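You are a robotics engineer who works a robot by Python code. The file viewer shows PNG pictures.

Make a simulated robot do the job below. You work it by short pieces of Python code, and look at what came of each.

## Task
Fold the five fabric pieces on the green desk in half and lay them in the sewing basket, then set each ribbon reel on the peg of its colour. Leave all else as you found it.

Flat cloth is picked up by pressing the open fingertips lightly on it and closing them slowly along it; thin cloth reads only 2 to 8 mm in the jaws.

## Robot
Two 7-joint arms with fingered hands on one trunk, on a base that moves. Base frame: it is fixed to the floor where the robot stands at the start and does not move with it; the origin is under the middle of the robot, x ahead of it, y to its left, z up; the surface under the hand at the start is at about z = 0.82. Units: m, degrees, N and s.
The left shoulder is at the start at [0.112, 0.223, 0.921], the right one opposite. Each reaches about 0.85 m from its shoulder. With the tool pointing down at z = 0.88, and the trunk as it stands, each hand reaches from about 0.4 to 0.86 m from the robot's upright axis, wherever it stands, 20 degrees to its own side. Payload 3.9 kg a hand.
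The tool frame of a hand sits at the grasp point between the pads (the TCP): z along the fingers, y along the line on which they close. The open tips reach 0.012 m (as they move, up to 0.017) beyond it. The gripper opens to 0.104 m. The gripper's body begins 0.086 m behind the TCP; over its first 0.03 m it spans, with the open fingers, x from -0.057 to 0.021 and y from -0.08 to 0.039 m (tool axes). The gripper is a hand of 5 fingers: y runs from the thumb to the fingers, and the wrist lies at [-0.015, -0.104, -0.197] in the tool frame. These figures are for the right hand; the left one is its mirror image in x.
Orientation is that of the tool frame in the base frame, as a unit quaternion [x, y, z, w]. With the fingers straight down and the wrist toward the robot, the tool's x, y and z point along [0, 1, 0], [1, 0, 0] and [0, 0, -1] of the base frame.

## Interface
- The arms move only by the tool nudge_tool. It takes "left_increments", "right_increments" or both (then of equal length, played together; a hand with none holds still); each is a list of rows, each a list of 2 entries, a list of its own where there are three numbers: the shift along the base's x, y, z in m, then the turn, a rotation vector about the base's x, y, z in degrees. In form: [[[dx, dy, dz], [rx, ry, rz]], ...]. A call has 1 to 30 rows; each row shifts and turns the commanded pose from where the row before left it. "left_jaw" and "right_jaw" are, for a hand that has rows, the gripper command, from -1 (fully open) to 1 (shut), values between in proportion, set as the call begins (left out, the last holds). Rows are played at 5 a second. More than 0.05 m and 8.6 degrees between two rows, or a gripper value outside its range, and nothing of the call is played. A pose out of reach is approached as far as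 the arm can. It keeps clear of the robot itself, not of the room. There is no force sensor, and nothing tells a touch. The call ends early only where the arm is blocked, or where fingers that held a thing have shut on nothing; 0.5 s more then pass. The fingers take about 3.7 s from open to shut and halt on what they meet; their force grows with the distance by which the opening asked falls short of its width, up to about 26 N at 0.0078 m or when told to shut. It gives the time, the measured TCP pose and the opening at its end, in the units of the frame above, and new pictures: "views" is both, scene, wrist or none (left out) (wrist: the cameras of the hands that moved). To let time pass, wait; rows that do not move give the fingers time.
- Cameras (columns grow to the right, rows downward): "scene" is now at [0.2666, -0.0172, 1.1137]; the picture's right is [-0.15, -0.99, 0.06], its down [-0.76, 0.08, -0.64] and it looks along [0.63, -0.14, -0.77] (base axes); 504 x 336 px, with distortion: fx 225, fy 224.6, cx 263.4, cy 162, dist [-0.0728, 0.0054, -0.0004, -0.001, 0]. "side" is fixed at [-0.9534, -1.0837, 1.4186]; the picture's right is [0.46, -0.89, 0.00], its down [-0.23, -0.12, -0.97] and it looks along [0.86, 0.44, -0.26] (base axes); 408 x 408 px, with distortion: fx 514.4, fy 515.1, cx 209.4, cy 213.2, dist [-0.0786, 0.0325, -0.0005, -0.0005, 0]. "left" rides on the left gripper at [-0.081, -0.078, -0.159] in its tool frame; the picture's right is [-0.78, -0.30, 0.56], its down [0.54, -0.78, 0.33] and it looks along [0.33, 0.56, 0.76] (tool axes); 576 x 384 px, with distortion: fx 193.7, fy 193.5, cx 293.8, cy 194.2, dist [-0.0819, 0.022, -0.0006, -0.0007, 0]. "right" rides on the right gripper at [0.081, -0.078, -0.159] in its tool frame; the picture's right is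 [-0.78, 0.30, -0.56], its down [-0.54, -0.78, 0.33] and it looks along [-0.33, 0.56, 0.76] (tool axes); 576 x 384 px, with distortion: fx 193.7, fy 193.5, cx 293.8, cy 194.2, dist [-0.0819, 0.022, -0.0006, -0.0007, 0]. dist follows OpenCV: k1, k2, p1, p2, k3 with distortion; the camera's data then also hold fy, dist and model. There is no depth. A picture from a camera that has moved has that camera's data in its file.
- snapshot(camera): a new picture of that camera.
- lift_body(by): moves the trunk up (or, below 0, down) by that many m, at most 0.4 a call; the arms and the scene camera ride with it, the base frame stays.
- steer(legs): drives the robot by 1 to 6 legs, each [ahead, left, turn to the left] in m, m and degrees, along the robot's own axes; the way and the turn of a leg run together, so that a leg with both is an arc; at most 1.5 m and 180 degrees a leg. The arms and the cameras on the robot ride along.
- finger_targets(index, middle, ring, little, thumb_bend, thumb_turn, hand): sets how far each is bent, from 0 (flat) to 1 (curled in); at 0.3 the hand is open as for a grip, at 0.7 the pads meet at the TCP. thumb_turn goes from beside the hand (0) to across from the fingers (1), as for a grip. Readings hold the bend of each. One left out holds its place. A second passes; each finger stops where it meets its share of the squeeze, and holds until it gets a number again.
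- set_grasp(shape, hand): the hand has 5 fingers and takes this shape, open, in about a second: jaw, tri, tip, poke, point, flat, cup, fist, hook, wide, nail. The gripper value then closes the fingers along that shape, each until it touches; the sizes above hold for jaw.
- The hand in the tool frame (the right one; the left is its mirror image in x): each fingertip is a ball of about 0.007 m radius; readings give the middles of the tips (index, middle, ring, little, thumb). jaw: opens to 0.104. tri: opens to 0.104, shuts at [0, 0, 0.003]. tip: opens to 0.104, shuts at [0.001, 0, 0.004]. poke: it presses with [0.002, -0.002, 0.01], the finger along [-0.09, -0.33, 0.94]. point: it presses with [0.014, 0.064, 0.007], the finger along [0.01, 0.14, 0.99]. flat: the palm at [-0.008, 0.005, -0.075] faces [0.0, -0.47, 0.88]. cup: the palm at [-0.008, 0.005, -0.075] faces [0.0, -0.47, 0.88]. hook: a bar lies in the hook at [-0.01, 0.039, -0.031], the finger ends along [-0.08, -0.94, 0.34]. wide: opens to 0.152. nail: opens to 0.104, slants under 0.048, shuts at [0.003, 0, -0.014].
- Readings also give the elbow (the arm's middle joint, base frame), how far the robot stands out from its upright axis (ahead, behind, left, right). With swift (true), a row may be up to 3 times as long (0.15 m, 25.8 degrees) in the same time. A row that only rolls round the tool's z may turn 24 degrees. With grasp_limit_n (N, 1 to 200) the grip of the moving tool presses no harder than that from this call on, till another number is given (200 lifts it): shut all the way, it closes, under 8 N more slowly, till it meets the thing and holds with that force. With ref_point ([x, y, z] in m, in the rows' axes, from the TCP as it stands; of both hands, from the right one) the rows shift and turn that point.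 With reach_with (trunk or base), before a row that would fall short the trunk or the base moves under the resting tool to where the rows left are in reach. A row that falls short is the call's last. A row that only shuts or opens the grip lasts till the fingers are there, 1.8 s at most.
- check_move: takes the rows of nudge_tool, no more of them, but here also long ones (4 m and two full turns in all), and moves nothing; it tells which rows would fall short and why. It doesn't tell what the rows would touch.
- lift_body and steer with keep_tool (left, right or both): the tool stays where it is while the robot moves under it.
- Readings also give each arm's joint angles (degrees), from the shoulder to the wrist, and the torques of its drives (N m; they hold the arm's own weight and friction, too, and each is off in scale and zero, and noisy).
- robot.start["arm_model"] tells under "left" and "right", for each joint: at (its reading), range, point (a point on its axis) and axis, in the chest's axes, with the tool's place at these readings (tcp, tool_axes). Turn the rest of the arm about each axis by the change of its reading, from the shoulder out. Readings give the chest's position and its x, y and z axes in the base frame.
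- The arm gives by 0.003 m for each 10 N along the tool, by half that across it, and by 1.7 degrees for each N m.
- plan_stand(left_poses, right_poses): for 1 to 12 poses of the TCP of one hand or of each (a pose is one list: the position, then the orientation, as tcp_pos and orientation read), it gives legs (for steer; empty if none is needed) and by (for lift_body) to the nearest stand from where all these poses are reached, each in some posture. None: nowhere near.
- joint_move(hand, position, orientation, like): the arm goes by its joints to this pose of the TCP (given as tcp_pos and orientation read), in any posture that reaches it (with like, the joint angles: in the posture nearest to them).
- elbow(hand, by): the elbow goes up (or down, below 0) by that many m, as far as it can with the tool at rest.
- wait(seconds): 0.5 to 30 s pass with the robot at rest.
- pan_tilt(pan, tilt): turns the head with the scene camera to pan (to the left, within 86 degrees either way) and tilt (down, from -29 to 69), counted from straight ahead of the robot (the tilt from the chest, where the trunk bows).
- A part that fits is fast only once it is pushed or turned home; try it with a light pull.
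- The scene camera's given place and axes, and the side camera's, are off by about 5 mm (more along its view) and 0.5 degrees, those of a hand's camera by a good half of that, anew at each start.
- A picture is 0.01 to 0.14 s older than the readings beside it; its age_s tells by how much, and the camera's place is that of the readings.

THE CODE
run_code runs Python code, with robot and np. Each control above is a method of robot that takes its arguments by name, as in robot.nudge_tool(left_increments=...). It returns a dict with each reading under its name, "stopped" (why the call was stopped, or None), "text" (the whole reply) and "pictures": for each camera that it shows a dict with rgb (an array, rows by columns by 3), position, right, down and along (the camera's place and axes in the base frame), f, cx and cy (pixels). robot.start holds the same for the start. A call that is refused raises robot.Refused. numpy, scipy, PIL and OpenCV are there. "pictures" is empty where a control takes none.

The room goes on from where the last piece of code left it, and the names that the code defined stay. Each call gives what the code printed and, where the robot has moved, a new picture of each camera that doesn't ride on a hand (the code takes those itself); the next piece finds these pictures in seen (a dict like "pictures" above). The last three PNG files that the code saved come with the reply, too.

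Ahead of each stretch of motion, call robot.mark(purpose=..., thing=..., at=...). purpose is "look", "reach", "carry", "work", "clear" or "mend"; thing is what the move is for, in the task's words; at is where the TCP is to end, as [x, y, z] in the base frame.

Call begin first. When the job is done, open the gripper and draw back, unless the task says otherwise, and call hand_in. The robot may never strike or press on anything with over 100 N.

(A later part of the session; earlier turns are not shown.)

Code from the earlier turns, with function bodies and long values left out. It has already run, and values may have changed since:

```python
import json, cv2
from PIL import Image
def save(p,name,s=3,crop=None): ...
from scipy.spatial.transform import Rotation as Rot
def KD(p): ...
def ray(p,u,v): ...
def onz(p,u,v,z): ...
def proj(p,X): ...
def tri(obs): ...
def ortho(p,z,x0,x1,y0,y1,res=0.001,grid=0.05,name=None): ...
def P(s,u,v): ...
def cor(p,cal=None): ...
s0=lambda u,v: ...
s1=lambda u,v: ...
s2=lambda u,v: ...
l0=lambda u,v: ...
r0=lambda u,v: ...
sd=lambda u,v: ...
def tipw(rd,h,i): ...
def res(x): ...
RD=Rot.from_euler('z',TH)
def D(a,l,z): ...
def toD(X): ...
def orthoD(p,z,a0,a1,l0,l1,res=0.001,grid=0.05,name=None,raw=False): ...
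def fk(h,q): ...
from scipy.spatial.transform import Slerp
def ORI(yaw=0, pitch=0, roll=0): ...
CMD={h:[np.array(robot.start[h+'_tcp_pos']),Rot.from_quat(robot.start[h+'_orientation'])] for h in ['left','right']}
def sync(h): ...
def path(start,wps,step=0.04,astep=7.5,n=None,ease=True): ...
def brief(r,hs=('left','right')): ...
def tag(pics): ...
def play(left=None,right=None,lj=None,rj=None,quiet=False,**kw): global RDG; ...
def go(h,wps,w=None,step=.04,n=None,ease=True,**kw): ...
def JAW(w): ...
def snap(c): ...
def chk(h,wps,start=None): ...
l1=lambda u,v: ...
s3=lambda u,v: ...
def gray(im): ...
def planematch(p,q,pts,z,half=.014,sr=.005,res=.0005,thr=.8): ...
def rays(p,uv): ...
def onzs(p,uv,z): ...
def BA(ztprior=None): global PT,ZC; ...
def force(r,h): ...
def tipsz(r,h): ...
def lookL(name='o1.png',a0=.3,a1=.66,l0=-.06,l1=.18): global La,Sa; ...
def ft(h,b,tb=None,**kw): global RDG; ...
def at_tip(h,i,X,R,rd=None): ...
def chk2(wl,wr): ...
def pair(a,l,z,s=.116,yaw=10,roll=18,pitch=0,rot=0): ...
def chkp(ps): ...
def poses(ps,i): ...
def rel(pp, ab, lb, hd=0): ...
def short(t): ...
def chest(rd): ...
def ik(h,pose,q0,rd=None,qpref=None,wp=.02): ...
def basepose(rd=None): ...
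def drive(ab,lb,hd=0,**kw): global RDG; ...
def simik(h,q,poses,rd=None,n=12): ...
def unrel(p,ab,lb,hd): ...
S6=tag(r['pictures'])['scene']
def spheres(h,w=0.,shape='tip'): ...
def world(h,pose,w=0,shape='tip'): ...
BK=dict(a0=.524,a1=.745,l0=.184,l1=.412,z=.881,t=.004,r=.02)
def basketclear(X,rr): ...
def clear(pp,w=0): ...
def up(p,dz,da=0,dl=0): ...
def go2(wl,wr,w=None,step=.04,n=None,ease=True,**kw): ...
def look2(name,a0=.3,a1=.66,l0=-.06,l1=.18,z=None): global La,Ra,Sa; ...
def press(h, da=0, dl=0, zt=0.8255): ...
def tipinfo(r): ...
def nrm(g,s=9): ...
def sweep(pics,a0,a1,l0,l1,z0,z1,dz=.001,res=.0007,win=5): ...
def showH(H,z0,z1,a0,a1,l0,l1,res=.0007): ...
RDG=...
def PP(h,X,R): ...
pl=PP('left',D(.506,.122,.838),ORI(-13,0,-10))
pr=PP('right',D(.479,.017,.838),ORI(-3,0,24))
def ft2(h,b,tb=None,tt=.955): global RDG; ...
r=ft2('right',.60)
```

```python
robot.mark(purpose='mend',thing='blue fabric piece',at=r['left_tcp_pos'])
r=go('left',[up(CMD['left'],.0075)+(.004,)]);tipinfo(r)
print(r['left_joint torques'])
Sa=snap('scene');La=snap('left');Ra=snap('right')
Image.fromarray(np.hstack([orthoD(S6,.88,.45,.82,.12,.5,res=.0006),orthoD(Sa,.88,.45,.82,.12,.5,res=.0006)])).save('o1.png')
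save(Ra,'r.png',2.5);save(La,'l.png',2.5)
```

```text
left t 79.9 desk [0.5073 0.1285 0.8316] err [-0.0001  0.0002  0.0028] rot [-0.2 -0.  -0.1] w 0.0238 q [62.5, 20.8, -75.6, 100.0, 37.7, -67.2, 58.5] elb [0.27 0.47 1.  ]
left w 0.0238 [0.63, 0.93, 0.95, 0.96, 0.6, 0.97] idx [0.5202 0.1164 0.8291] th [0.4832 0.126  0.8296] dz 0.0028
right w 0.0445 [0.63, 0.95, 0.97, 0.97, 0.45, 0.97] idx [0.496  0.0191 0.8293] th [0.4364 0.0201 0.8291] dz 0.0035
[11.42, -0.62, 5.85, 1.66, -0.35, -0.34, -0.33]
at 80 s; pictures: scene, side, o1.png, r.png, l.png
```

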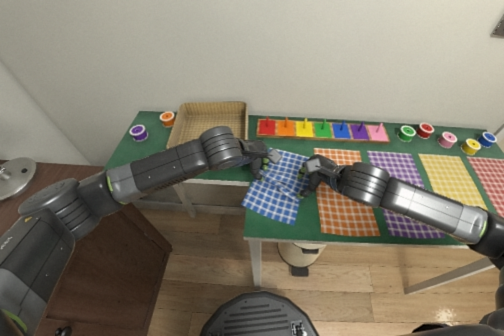

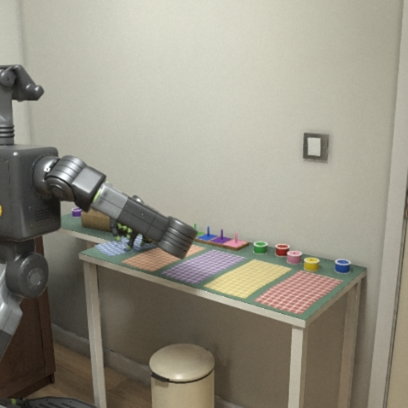

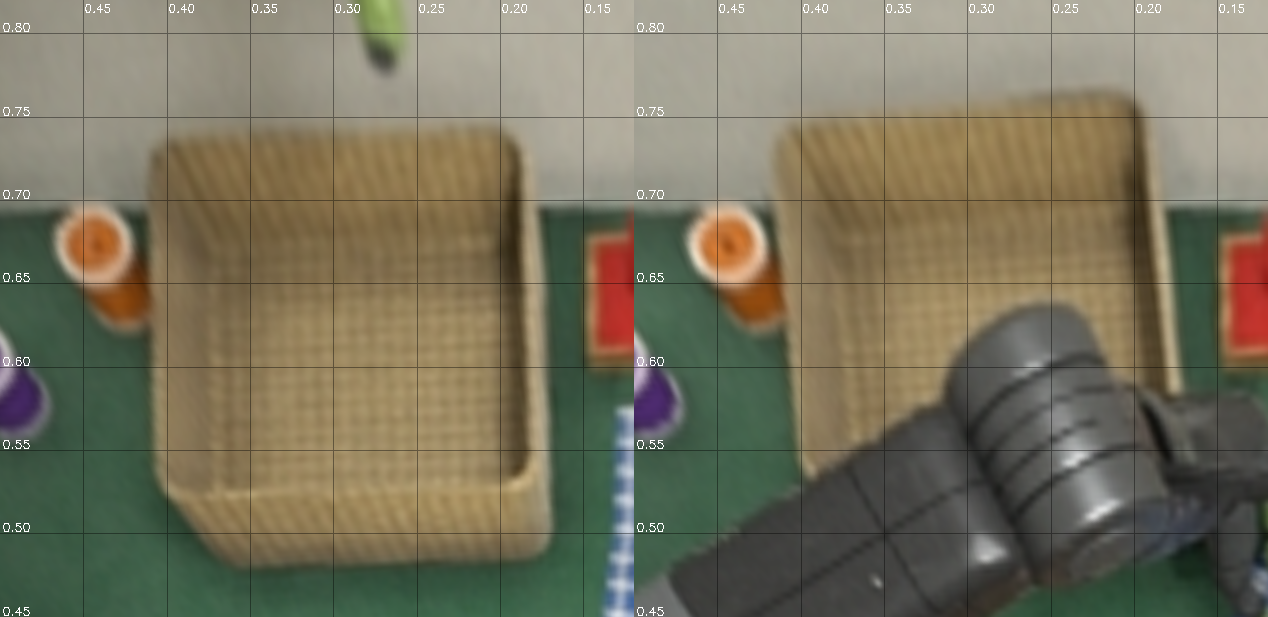

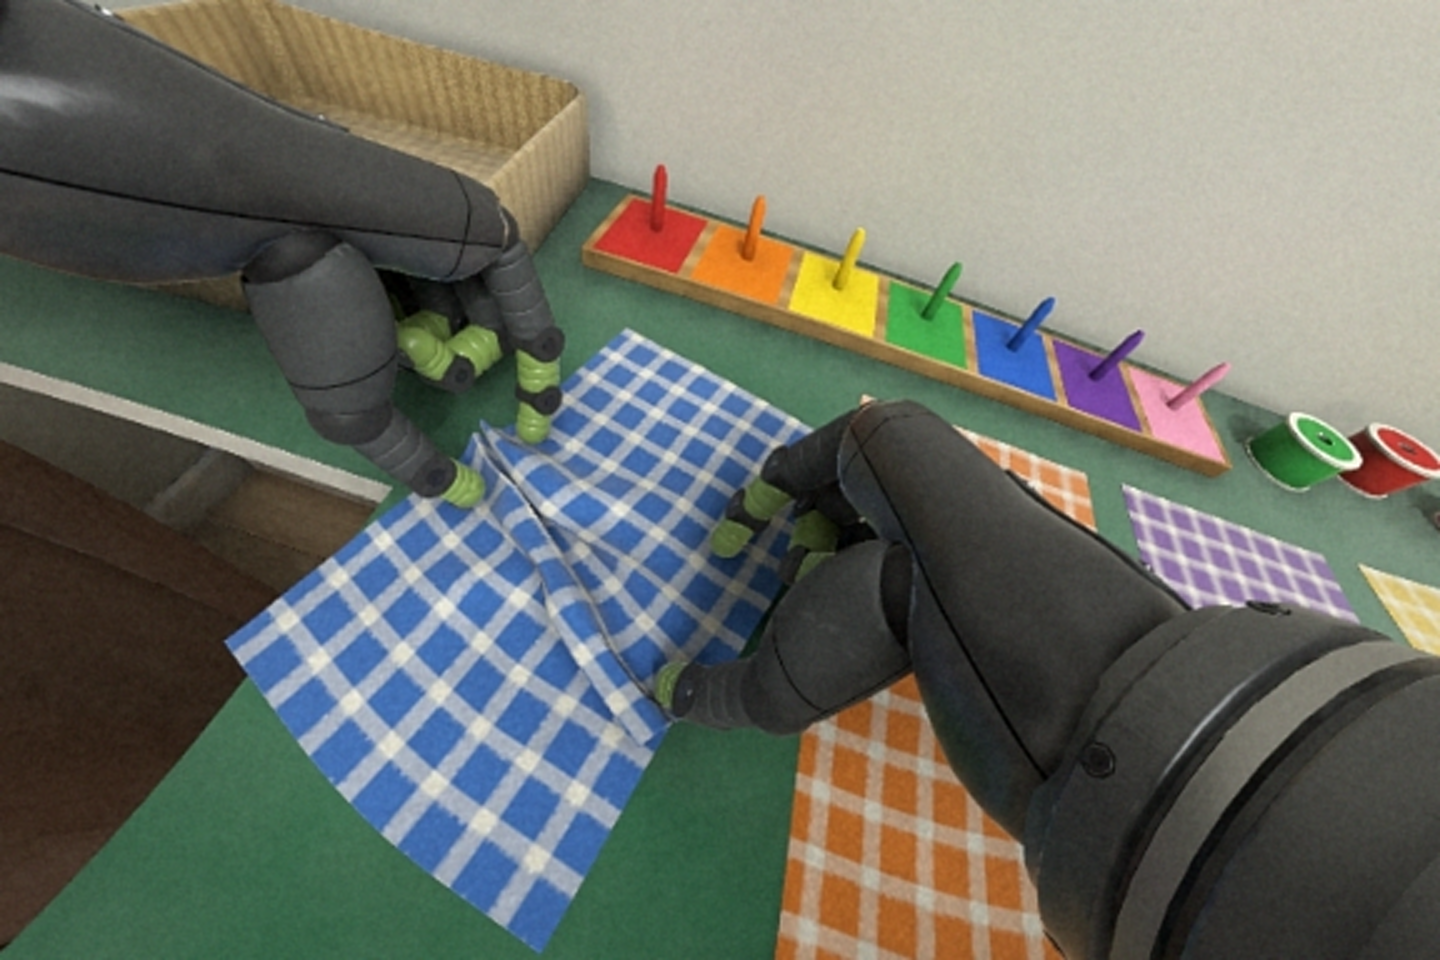

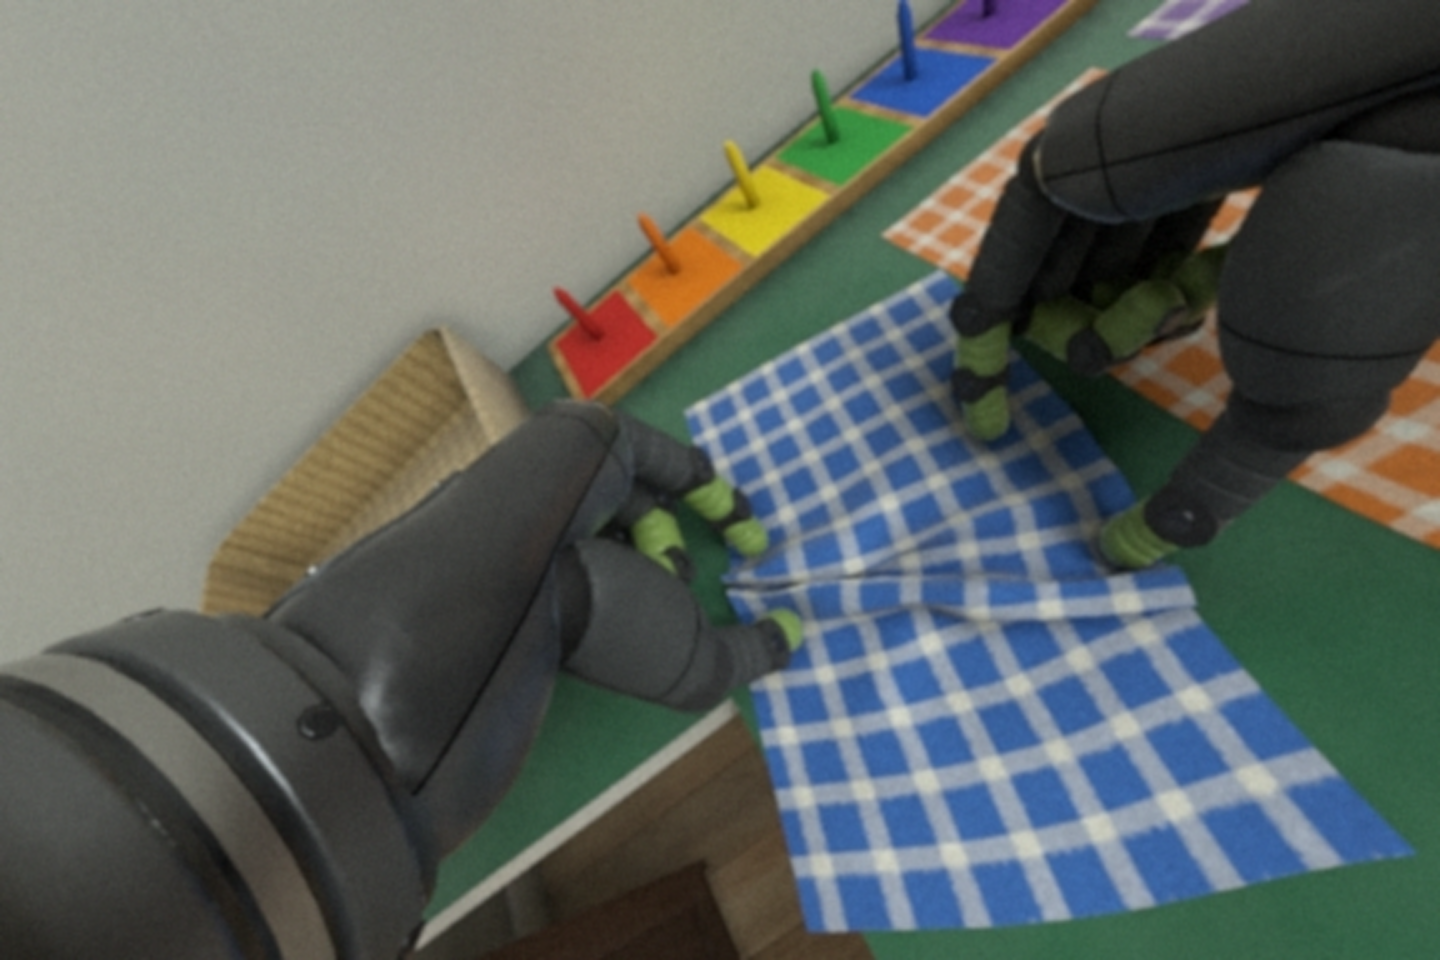

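```python
def intool(h,X,rd=None):
    rd=rd or RDG;return Rot.from_quat(rd[h+'_orientation']).inv().apply(X-np.array(rd[h+'_tcp_pos']))
cl,cr=cor(La),cor(Ra)
for nm,h,a,b in [('R thumb IP','right',(1180,520),(692,696)),('R thumb tip','right',(1122,542),(668,685)),('L thumb IP','left',(765,642),(432,476)),('L thumb tip','left',(785,630),(465,487)),('L idx tip','left',(748,540),(533,425)),('R idx tip','right',(988,420),(730,538)),('R idx DIP','right',(978,385),(745,512))]:
    X,e=tri([(cl,*P(2.5,*a)),(cr,*P(2.5,*b))]);print(nm,toD(X),intool(h,X),e)
print(RDG['left_fingertips'],RDG['right_fingertips'])
save(La,'l.png',9,(410,140,560,250));save(Ra,'r.png',9,(90,90,240,220))
BK.update(a0=.535,a1=.757,l0=.184,l1=.412)
def drawmodel(p,name,s=3,shape='tip'):
    im=cv2.resize(p['rgb'],None,fx=s,fy=s,interpolation=cv2.INTER_CUBIC);c=cor(p)
    for h in ['left','right']:
        pose=(np.array(RDG[h+'_tcp_pos']),Rot.from_quat(RDG[h+'_orientation']))
        X,rr=world(h,pose,RDG[h+'_width'],shape);X=RD.apply(X)
        for x,q in zip(X,rr):
            uv=proj(c,x)
            if np.isnan(uv).any() or np.linalg.norm(x-c['position'])<.05:continue
            cv2.circle(im,tuple(((uv+.5)*s).astype(int).tolist()),int(q/((x-c['position'])@c['along'])*p['f']*s),(255,0,0),1)
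    return im
Image.fromarray(drawmodel(Sa,'',7)[7*115:7*225,7*190:7*400]).save('s.png')
```

```text
R thumb IP [0.4317 0.0137 0.846 ] [ 0.0055 -0.0477 -0.015 ] [0.0001, 0.0001]
R thumb tip [0.4371 0.0214 0.8283] [ 0.0054 -0.0431  0.0045] [0.001, 0.001]
L thumb IP [0.4783 0.1292 0.8431] [-0.0078 -0.0284 -0.0103] [0.0009, 0.0009]
L thumb tip [0.4832 0.1234 0.8298] [-0.0099 -0.0223  0.0036] [0.0003, 0.0003]
L idx tip [0.5255 0.1163 0.8246] [-0.0063  0.0204  0.0083] [0.0006, 0.0006]
R idx tip [0.4988 0.0155 0.8278] [0.0023 0.0188 0.0051] [0.0008, 0.0008]
R idx DIP [0.5058 0.0131 0.8404] [ 0.0056  0.0262 -0.0071] [0.0004, 0.0004]
[[-0.0083, 0.0153, 0.004], [0.0084, -0.0039, -0.0466], [0.0247, -0.0075, -0.0561], [0.0364, -0.0093, -0.0617], [-0.0074, -0.0229, 0.0034]] [[0.0062, 0.0159, 0.0051], [-0.008, -0.004, -0.0505], [-0.0249, -0.0057, -0.0572], [-0.0356, -0.0079, -0.0639], [0.0045, -0.0437, 0.0033]]
at 80 s; pictures: l.png, r.png, s.png
```

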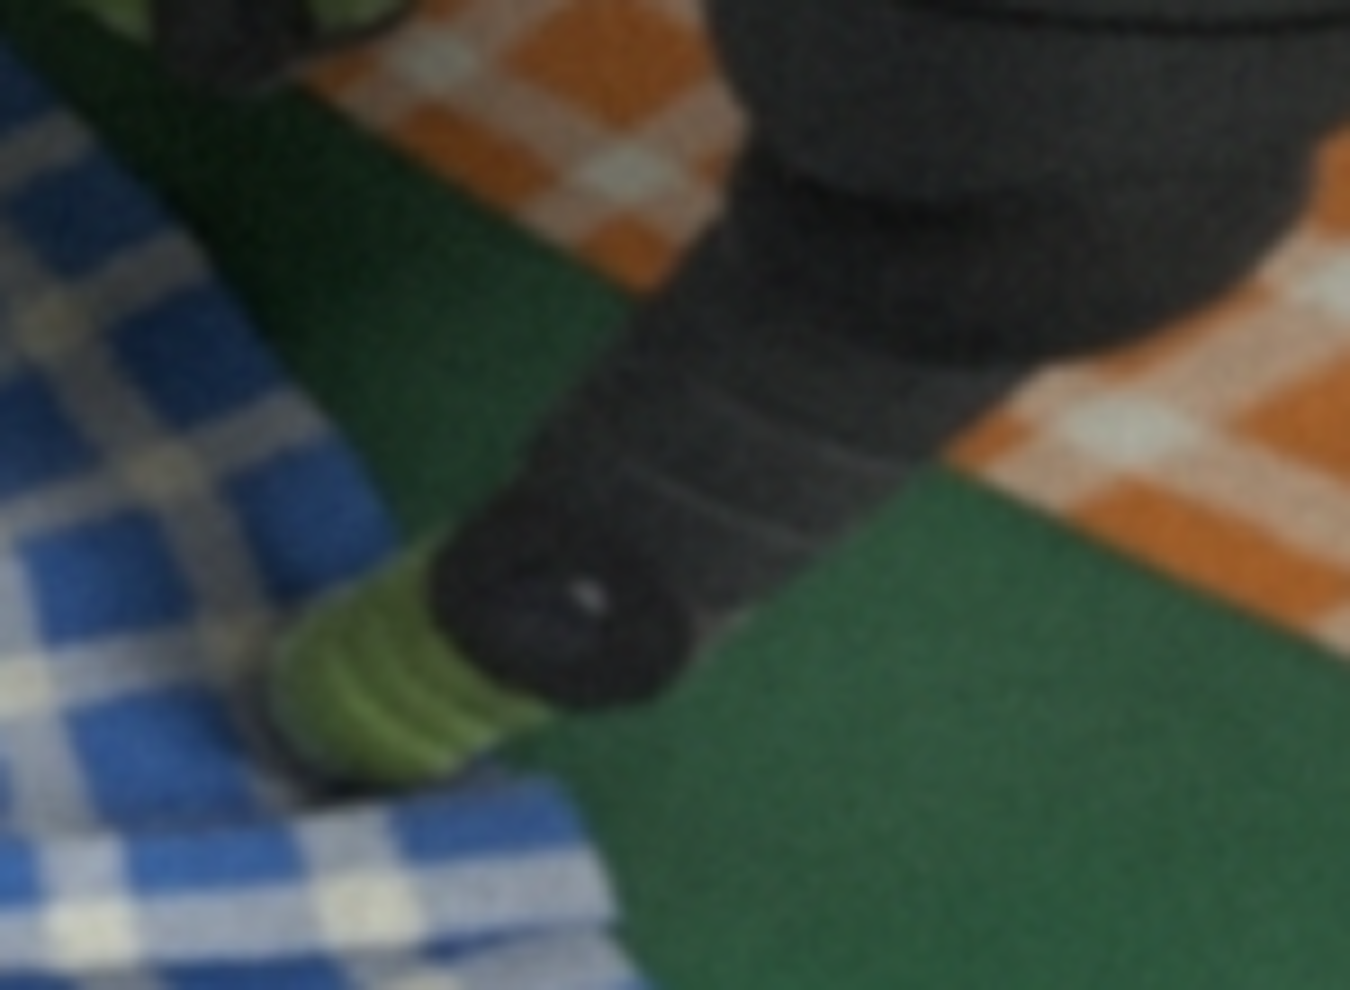

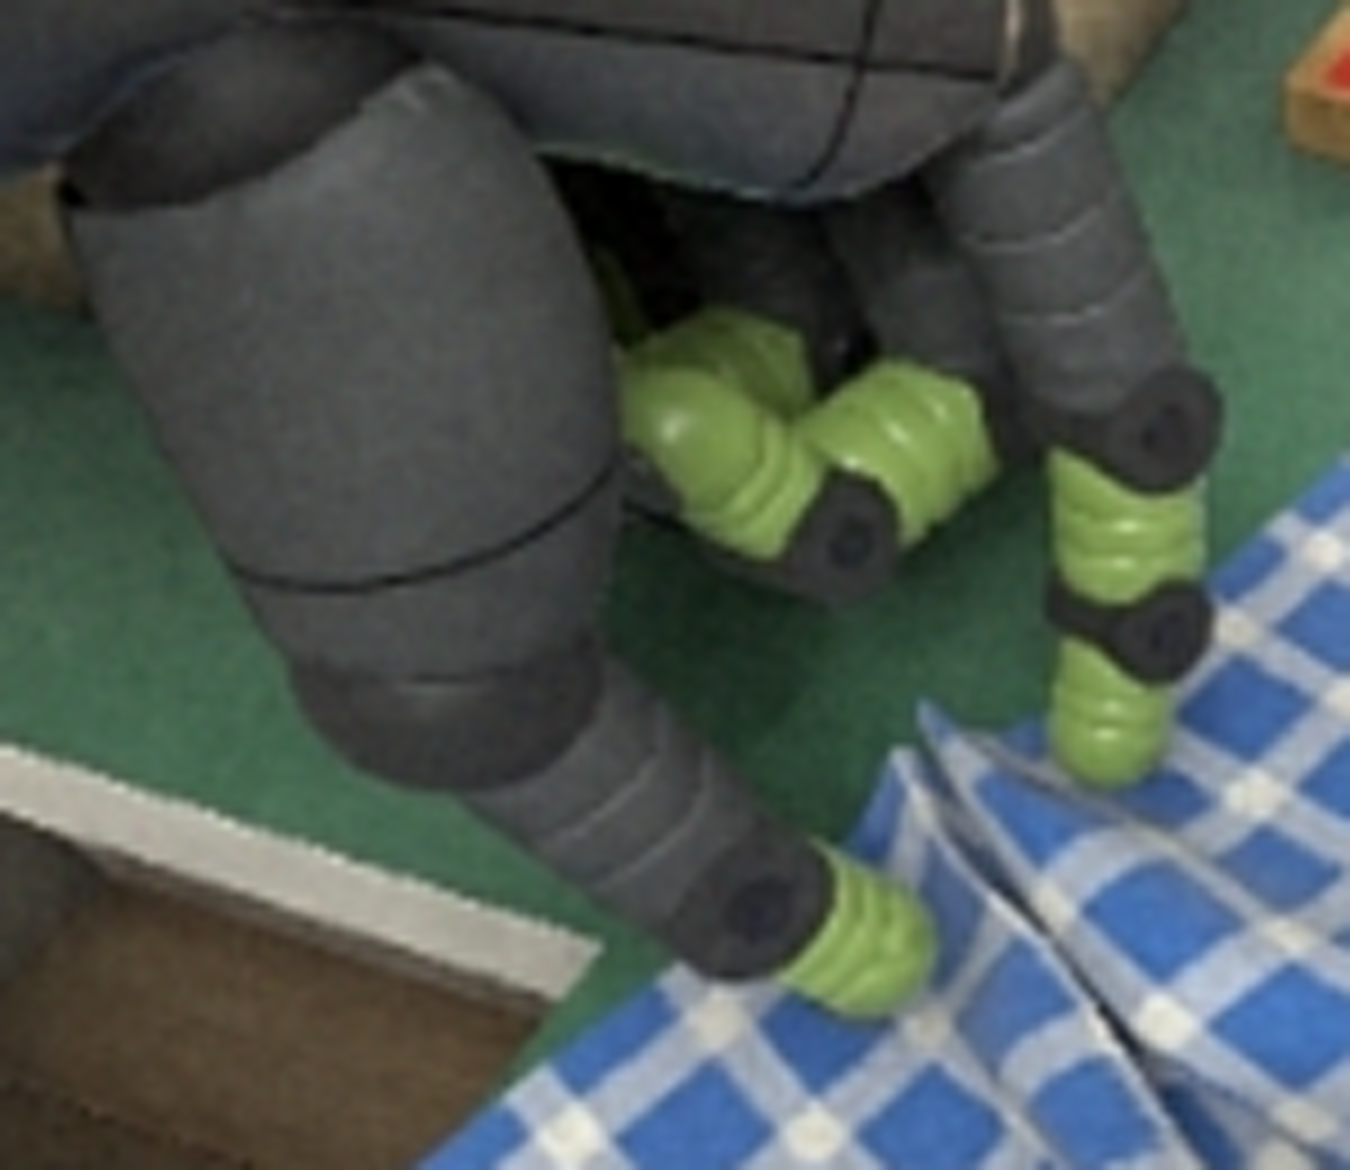

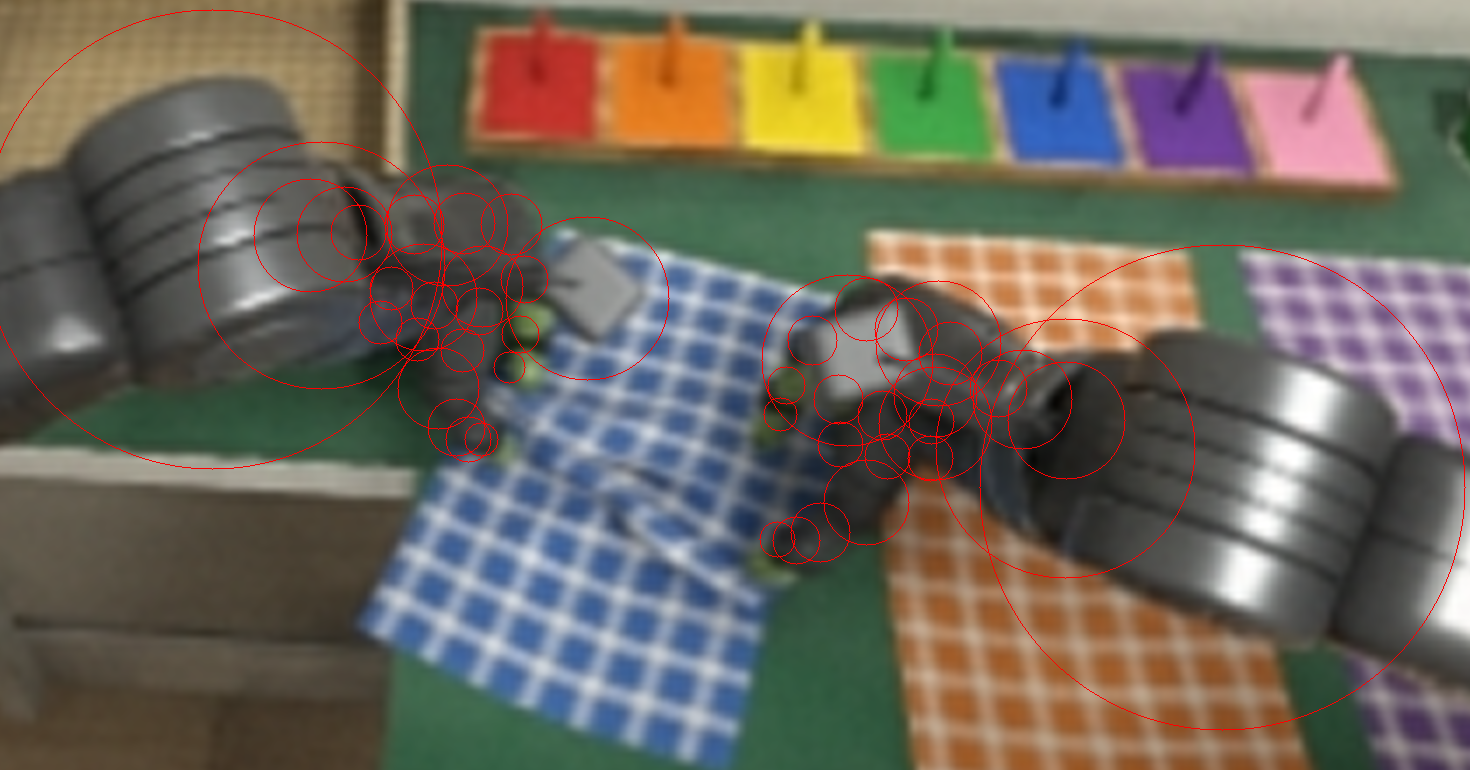

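```python
_sp=spheres
def spheres(h,w=0.,shape='tip'):
    g=w/2
    S=[(-.005,-g-.007,.003,.007),(-.004,-.016-g*.85,-.012,.009),(-.003,-.034-g*.45,-.04,.012),(-.003,-.04-g*.25,-.065,.016),(-.003,-.035,-.10,.019),
       (-.006,g+.007,.003,.007),(-.006,.018+g*.8,-.008,.008),(-.008,.035+g*.45,-.03,.01),(-.012,.029,-.075,.012)]
    if shape=='tip': S+=[(.01,.028,-.024,.011),(.01,.003,-.025,.009),(.028,.026,-.028,.011),(.027,0,-.032,.009),(.045,.025,-.038,.011),(.041,0,-.04,.009)]
    else:
        for x,z in [(.011,.004),(.028,0),(.043,-.012)]: S+=[(x,g+.007,z,.007),(x,.018+g*.8,z-.011,.008),(x,.035+g*.45,z-.034,.01)]
    S+=[(.047,.027,-.07,.013),(.028,.029,-.072,.012),(.008,.029,-.072,.012),(.043,.003,-.088,.017),(.04,-.028,-.118,.02),(0,0,-.1,.022),(.015,-.06,-.14,.04),(.015,-.104,-.197,.055),(-.084,-.084,-.167,.018),(-.05,-.078,-.16,.012)]
    S=np.array(S)
    if h=='right':S[:,0]*=-1
    return S
robot.mark(purpose='work',thing='blue fabric piece',at=r['left_tcp_pos'])
r=ft2('left',.68,.68);tipinfo(r)
Ra=snap('right');A=Ra['rgb'][90:220,90:240]
r=ft2('left',.76,.76);tipinfo(r);print(r['left_fingertips'])
look2('o1.png');save(np.hstack([A,Ra['rgb'][90:220,90:240]]),'r.png',5)
```

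```text
left w 0.0014 [0.68, 0.93, 0.95, 0.96, 0.7, 0.97] idx [0.5146 0.1204 0.8285] th [0.4976 0.1198 0.8299] dz 0.0025
right w 0.0449 [0.63, 0.95, 0.97, 0.97, 0.46, 0.96] idx [0.4961 0.0183 0.8289] th [0.4362 0.02   0.8286] dz 0.003
left w 0.0 [0.7, 0.93, 0.95, 0.96, 0.69, 0.99] idx [0.5142 0.1212 0.8282] th [0.5007 0.1234 0.8308] dz 0.0014
right w 0.0449 [0.63, 0.95, 0.97, 0.97, 0.46, 0.97] idx [0.4961 0.0189 0.829 ] th [0.4362 0.0206 0.8287] dz 0.0031
[[-0.0061, 0.009, 0.0031], [0.0084, -0.0039, -0.0466], [0.0247, -0.0075, -0.0561], [0.0359, -0.0081, -0.062], [-0.0074, -0.0046, 0.0007]]
at 83 s; pictures: scene, side, o1.png, r.png
```

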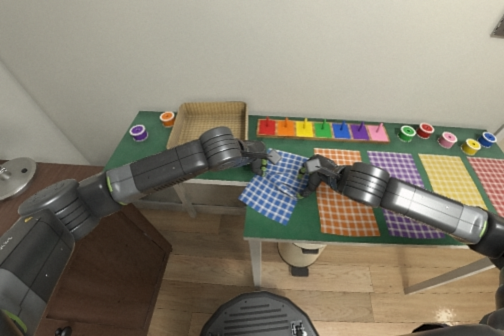

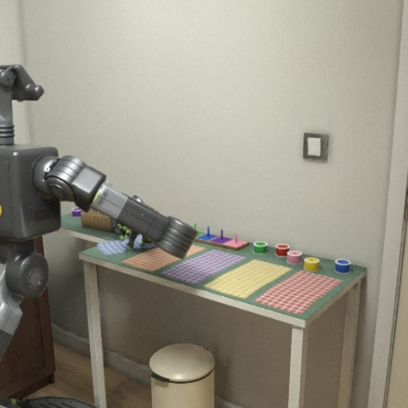

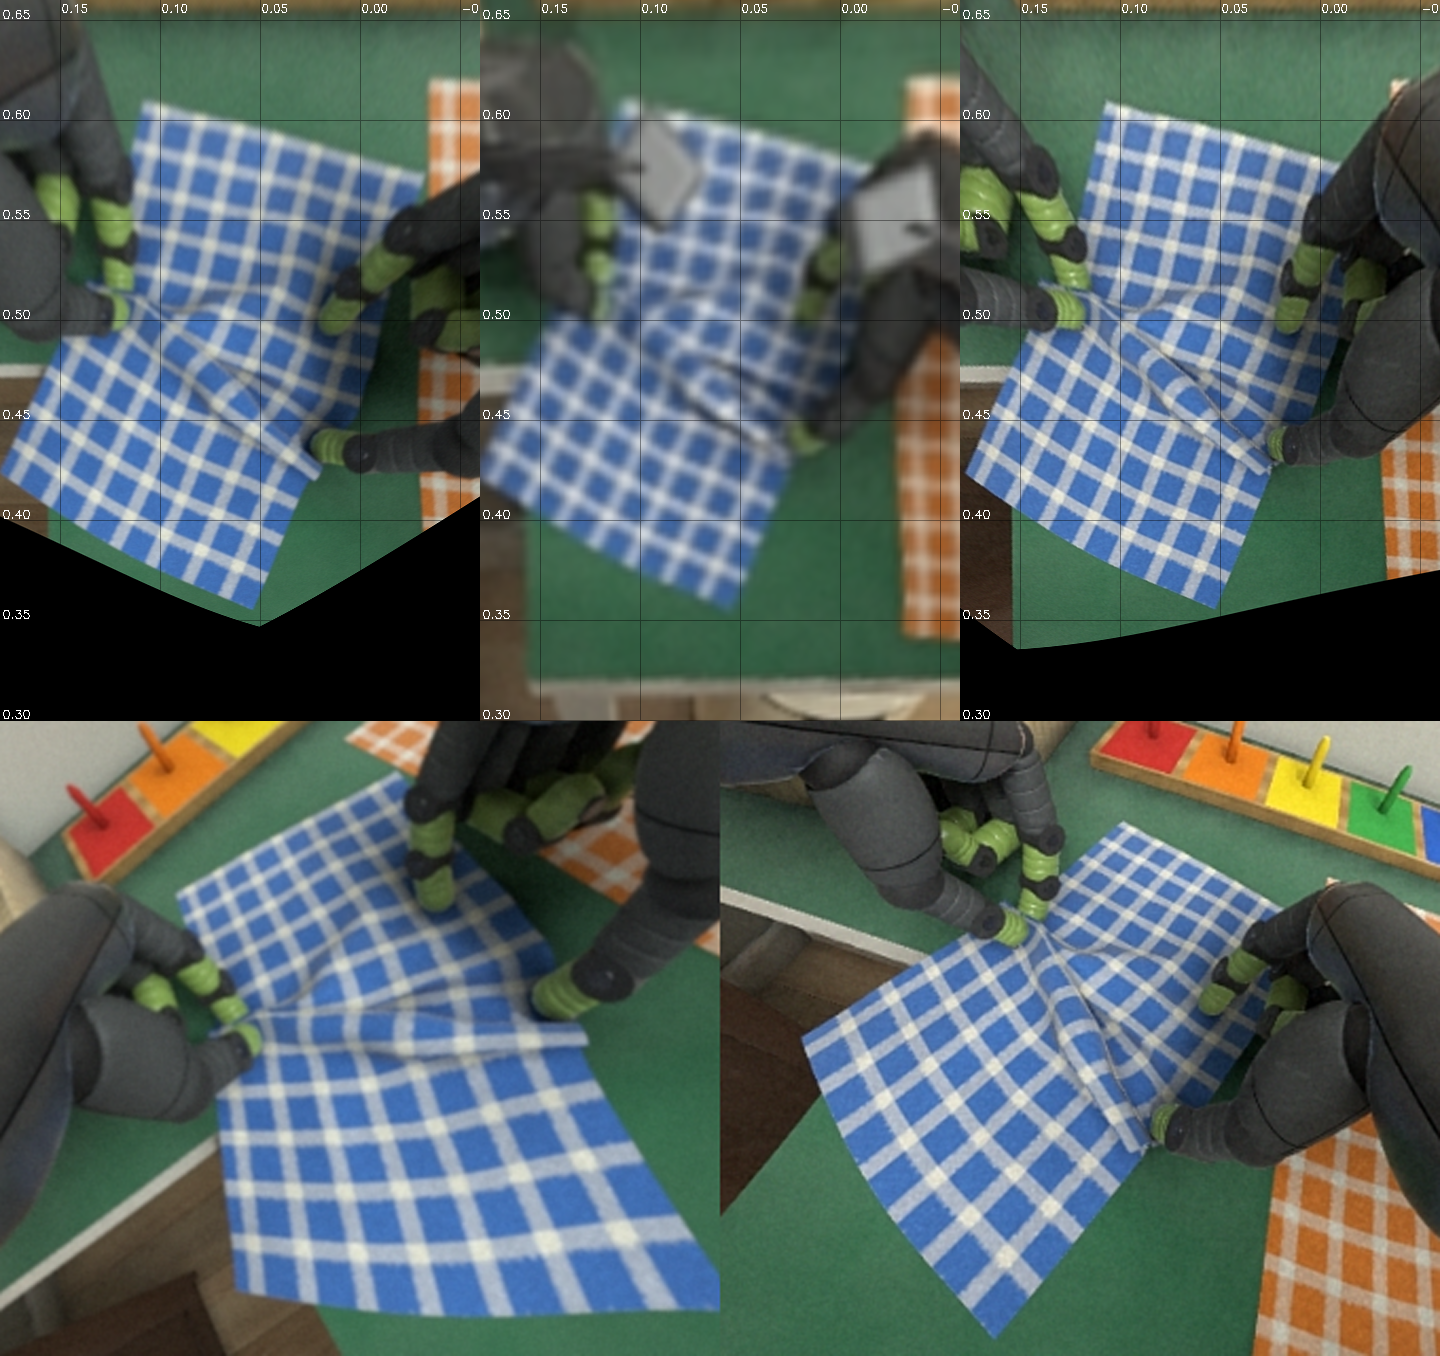

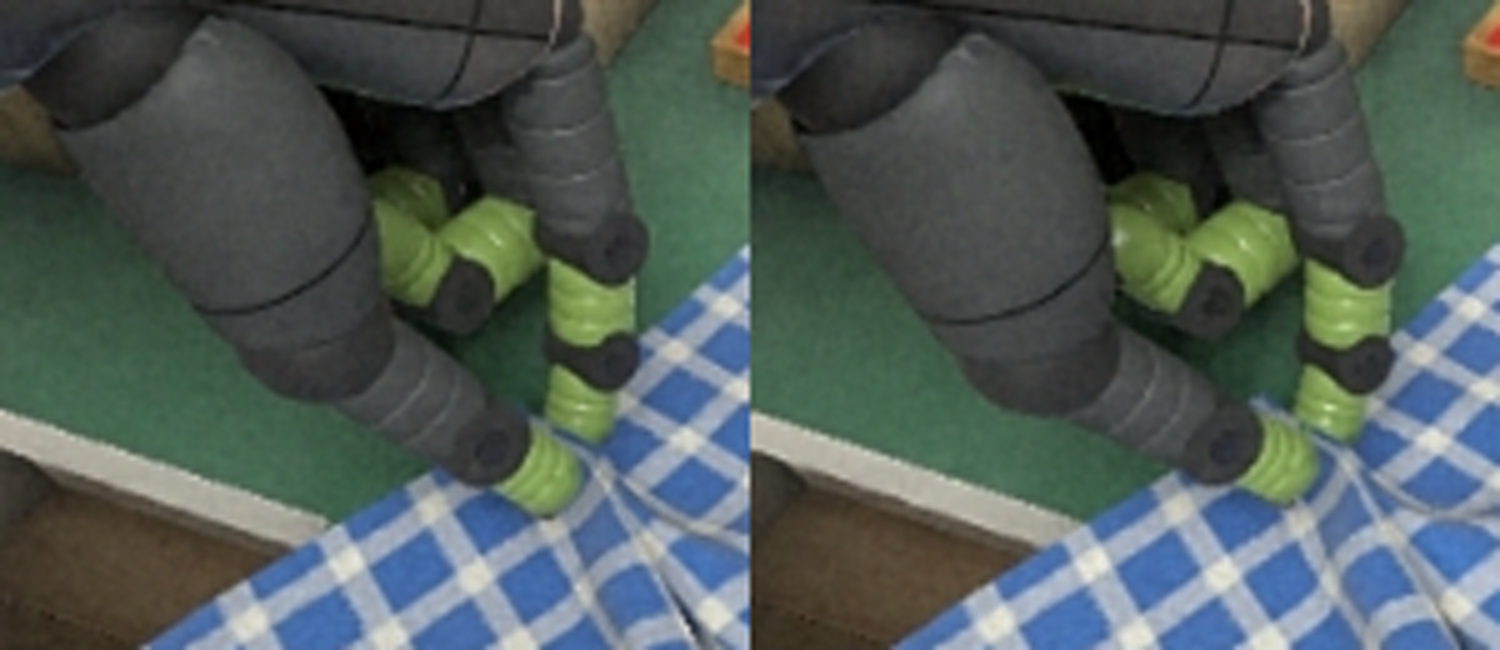

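```python
def zero_ok(r):
    for h in ['left','right']:
        e=np.array(r[h+'_tcp_pos'])-CMD[h][0]
        if np.linalg.norm(e)>.006: print('!! LARGE DEVIATION',h,e);return False
    return True
ti=toD(tipw(RDG,'right',0))
Ra_=ORI(4,-7,16)
w1=at_tip('right',0,D(ti[0],ti[1],.8268),ORI(0,-7,22));w2=at_tip('right',0,D(ti[0]+.044,ti[1]+.002,.8268),Ra_)
print(clear((CMD['left'],w1),.04),clear((CMD['left'],w2),.04))
robot.mark(purpose='mend',thing='blue fabric piece',at=w2[0].tolist())
r=go('right',[w1+(.006,),w2+(.01,)]);tipinfo(r)
look2('o1.png')
```

```text
hands 0.035 (23, 23) basket L -0.003(15) R 0.165(5) low 0.832 wall 0.208 hands 0.036 (23, 23) basket L -0.003(15) R 0.156(5) low 0.832 wall 0.185
right t 84.5 desk [0.527  0.0131 0.8312] err [ 0.0018  0.0004 -0.0007] rot [ 0.3 -0.1  0. ] w 0.0422 q [49.1, 49.2, -57.7, 112.5, 43.8, -69.4, 67.6] elb [ 0.3  -0.32  1.  ]
left w 0.0 [0.7, 0.93, 0.95, 0.96, 0.69, 0.98] idx [0.5139 0.1212 0.8289] th [0.5002 0.1228 0.8301] dz 0.001
right w 0.0422 [0.67, 0.95, 0.97, 0.97, 0.46, 1.0] idx [0.5392 0.0202 0.8287] th [0.4846 0.006  0.8325] dz -0.0007
at 85 s; pictures: scene, side, o1.png
```

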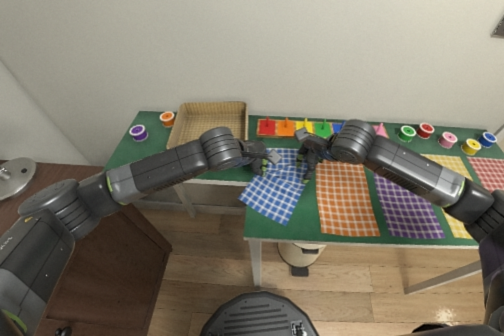

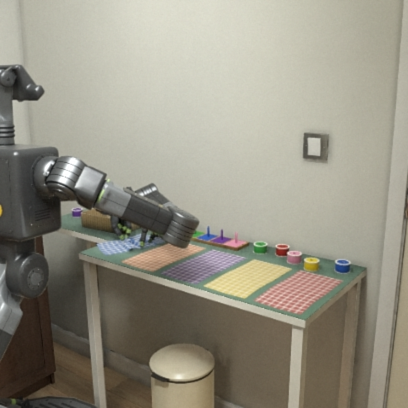

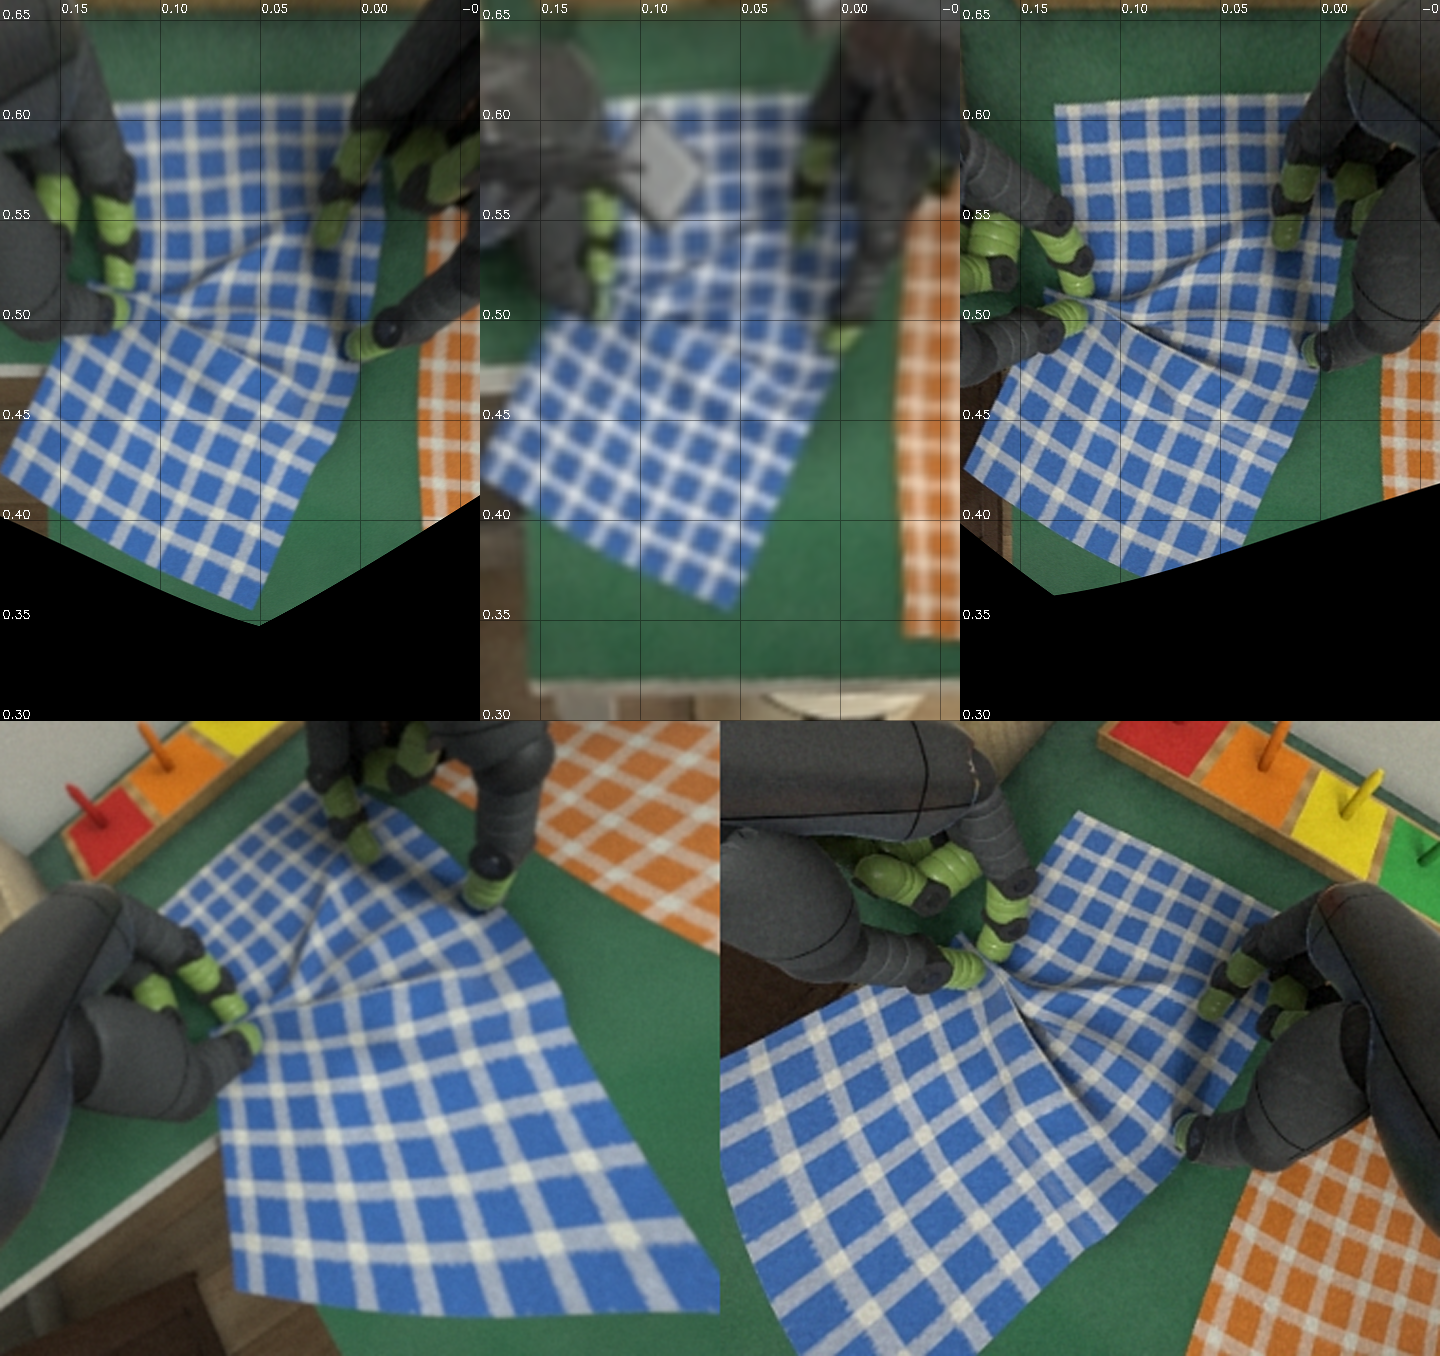

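```python
pl=PP('left',D(.504,.122,.836),ORI(-15,20,-10))
for yr,rr_ in [(-10,12),(-10,14),(-8,12)]:
    pr=PP('right',D(.4855,.019,.829),ORI(yr,0,rr_));print(clear((pl,pr),.076))
pr=PP('right',D(.4855,.019,.842),ORI(-10,0,13))
for t in [.25,.5,.75]:
    f=lambda A,B:(A[0]+(B[0]-A[0])*t,Slerp([0,1],Rot.concatenate([A[1],B[1]]))(t))
    print(t,clear((f(CMD['left'],pl),f(up(CMD['right'],.012),pr)),.05))
robot.mark(purpose='reach',thing='blue fabric piece',at=pr[0].tolist())
l1_=(CMD['left'][0]+D(-.001,0,.003),ORI(-14,9,-10))
r=go2([l1_,pl],[up(CMD['right'],.014)+(.012,),pr+(.02,)],quiet=True)
r=ft2('right',.41,.41);tipinfo(r);zero_ok(r)
look2('o1.png')
```

```text
hands 0.039 (23, 23) basket L 0.007(13) R 0.167(5) low 0.824 wall 0.215
hands 0.042 (23, 23) basket L 0.007(13) R 0.167(5) low 0.824 wall 0.215
hands 0.039 (23, 23) basket L 0.007(13) R 0.166(5) low 0.824 wall 0.215
0.25 hands 0.041 (23, 23) basket L 0.002(15) R 0.158(5) low 0.831 wall 0.194
0.5 hands 0.043 (23, 23) basket L 0.005(13) R 0.161(5) low 0.830 wall 0.205
0.75 hands 0.045 (23, 23) basket L 0.006(13) R 0.164(5) low 0.829 wall 0.216
left w 0.0 [0.7, 0.93, 0.95, 0.96, 0.69, 0.98] idx [0.5103 0.1193 0.8401] th [0.4973 0.1227 0.8364] dz 0.0001
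right w 0.0748 [0.42, 0.95, 0.97, 0.97, 0.41, 0.96] idx [0.5287 0.0111 0.8404] th [0.4403 0.0277 0.8414] dz -0.0006
at 88 s; pictures: scene, side, o1.png
```

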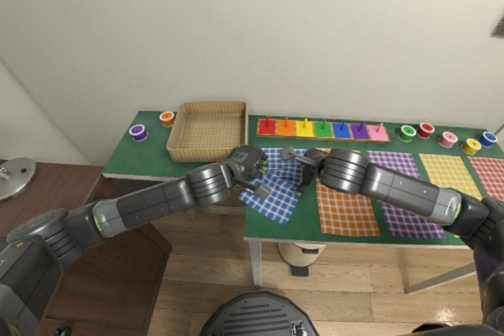

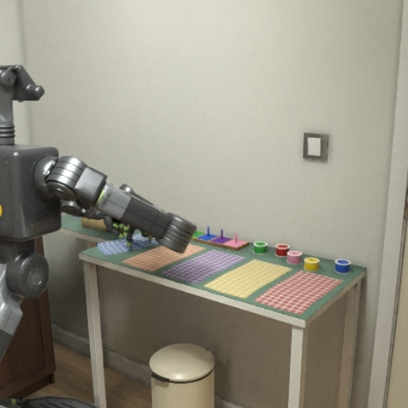

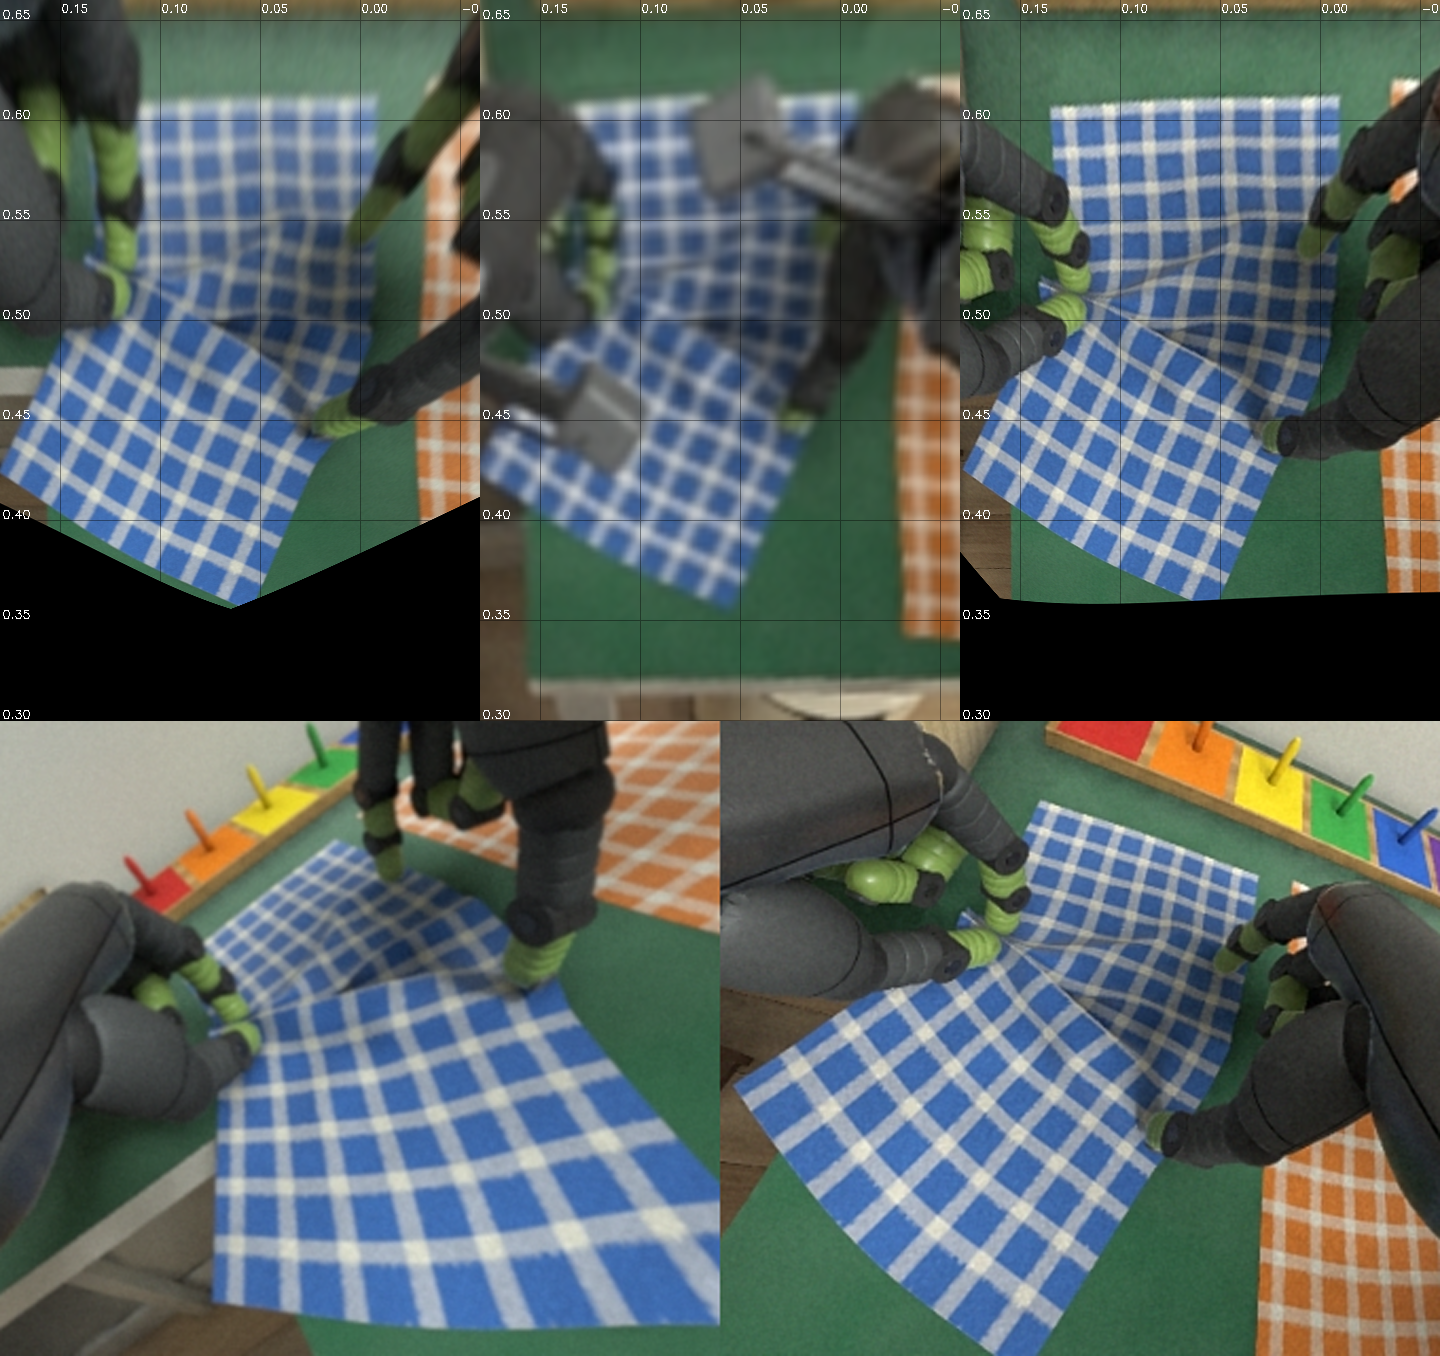

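```python
r=go('right',[press('right',.001,.003,zt=.8265)],quiet=True);tipinfo(r)
robot.mark(purpose='work',thing='blue fabric piece',at=r['right_tcp_pos'])
r=ft2('right',.51,.51);tipinfo(r)
look2('o1.png')
```

```text
left w 0.0 [0.7, 0.93, 0.95, 0.96, 0.69, 0.98] idx [0.51   0.1193 0.8402] th [0.497  0.1226 0.8365] dz 0.0002
right w 0.0765 [0.41, 0.95, 0.97, 0.97, 0.42, 0.96] idx [0.5313 0.0146 0.8281] th [0.4405 0.0307 0.8286] dz 0.0012
left w 0.0 [0.7, 0.93, 0.95, 0.96, 0.69, 0.98] idx [0.5099 0.1197 0.8402] th [0.497  0.123  0.8365] dz 0.0002
right w 0.0452 [0.51, 0.95, 0.97, 0.97, 0.53, 0.97] idx [0.5182 0.0174 0.8287] th [0.4596 0.0287 0.8305] dz 0.0017
at 93 s; pictures: scene, side, o1.png
```

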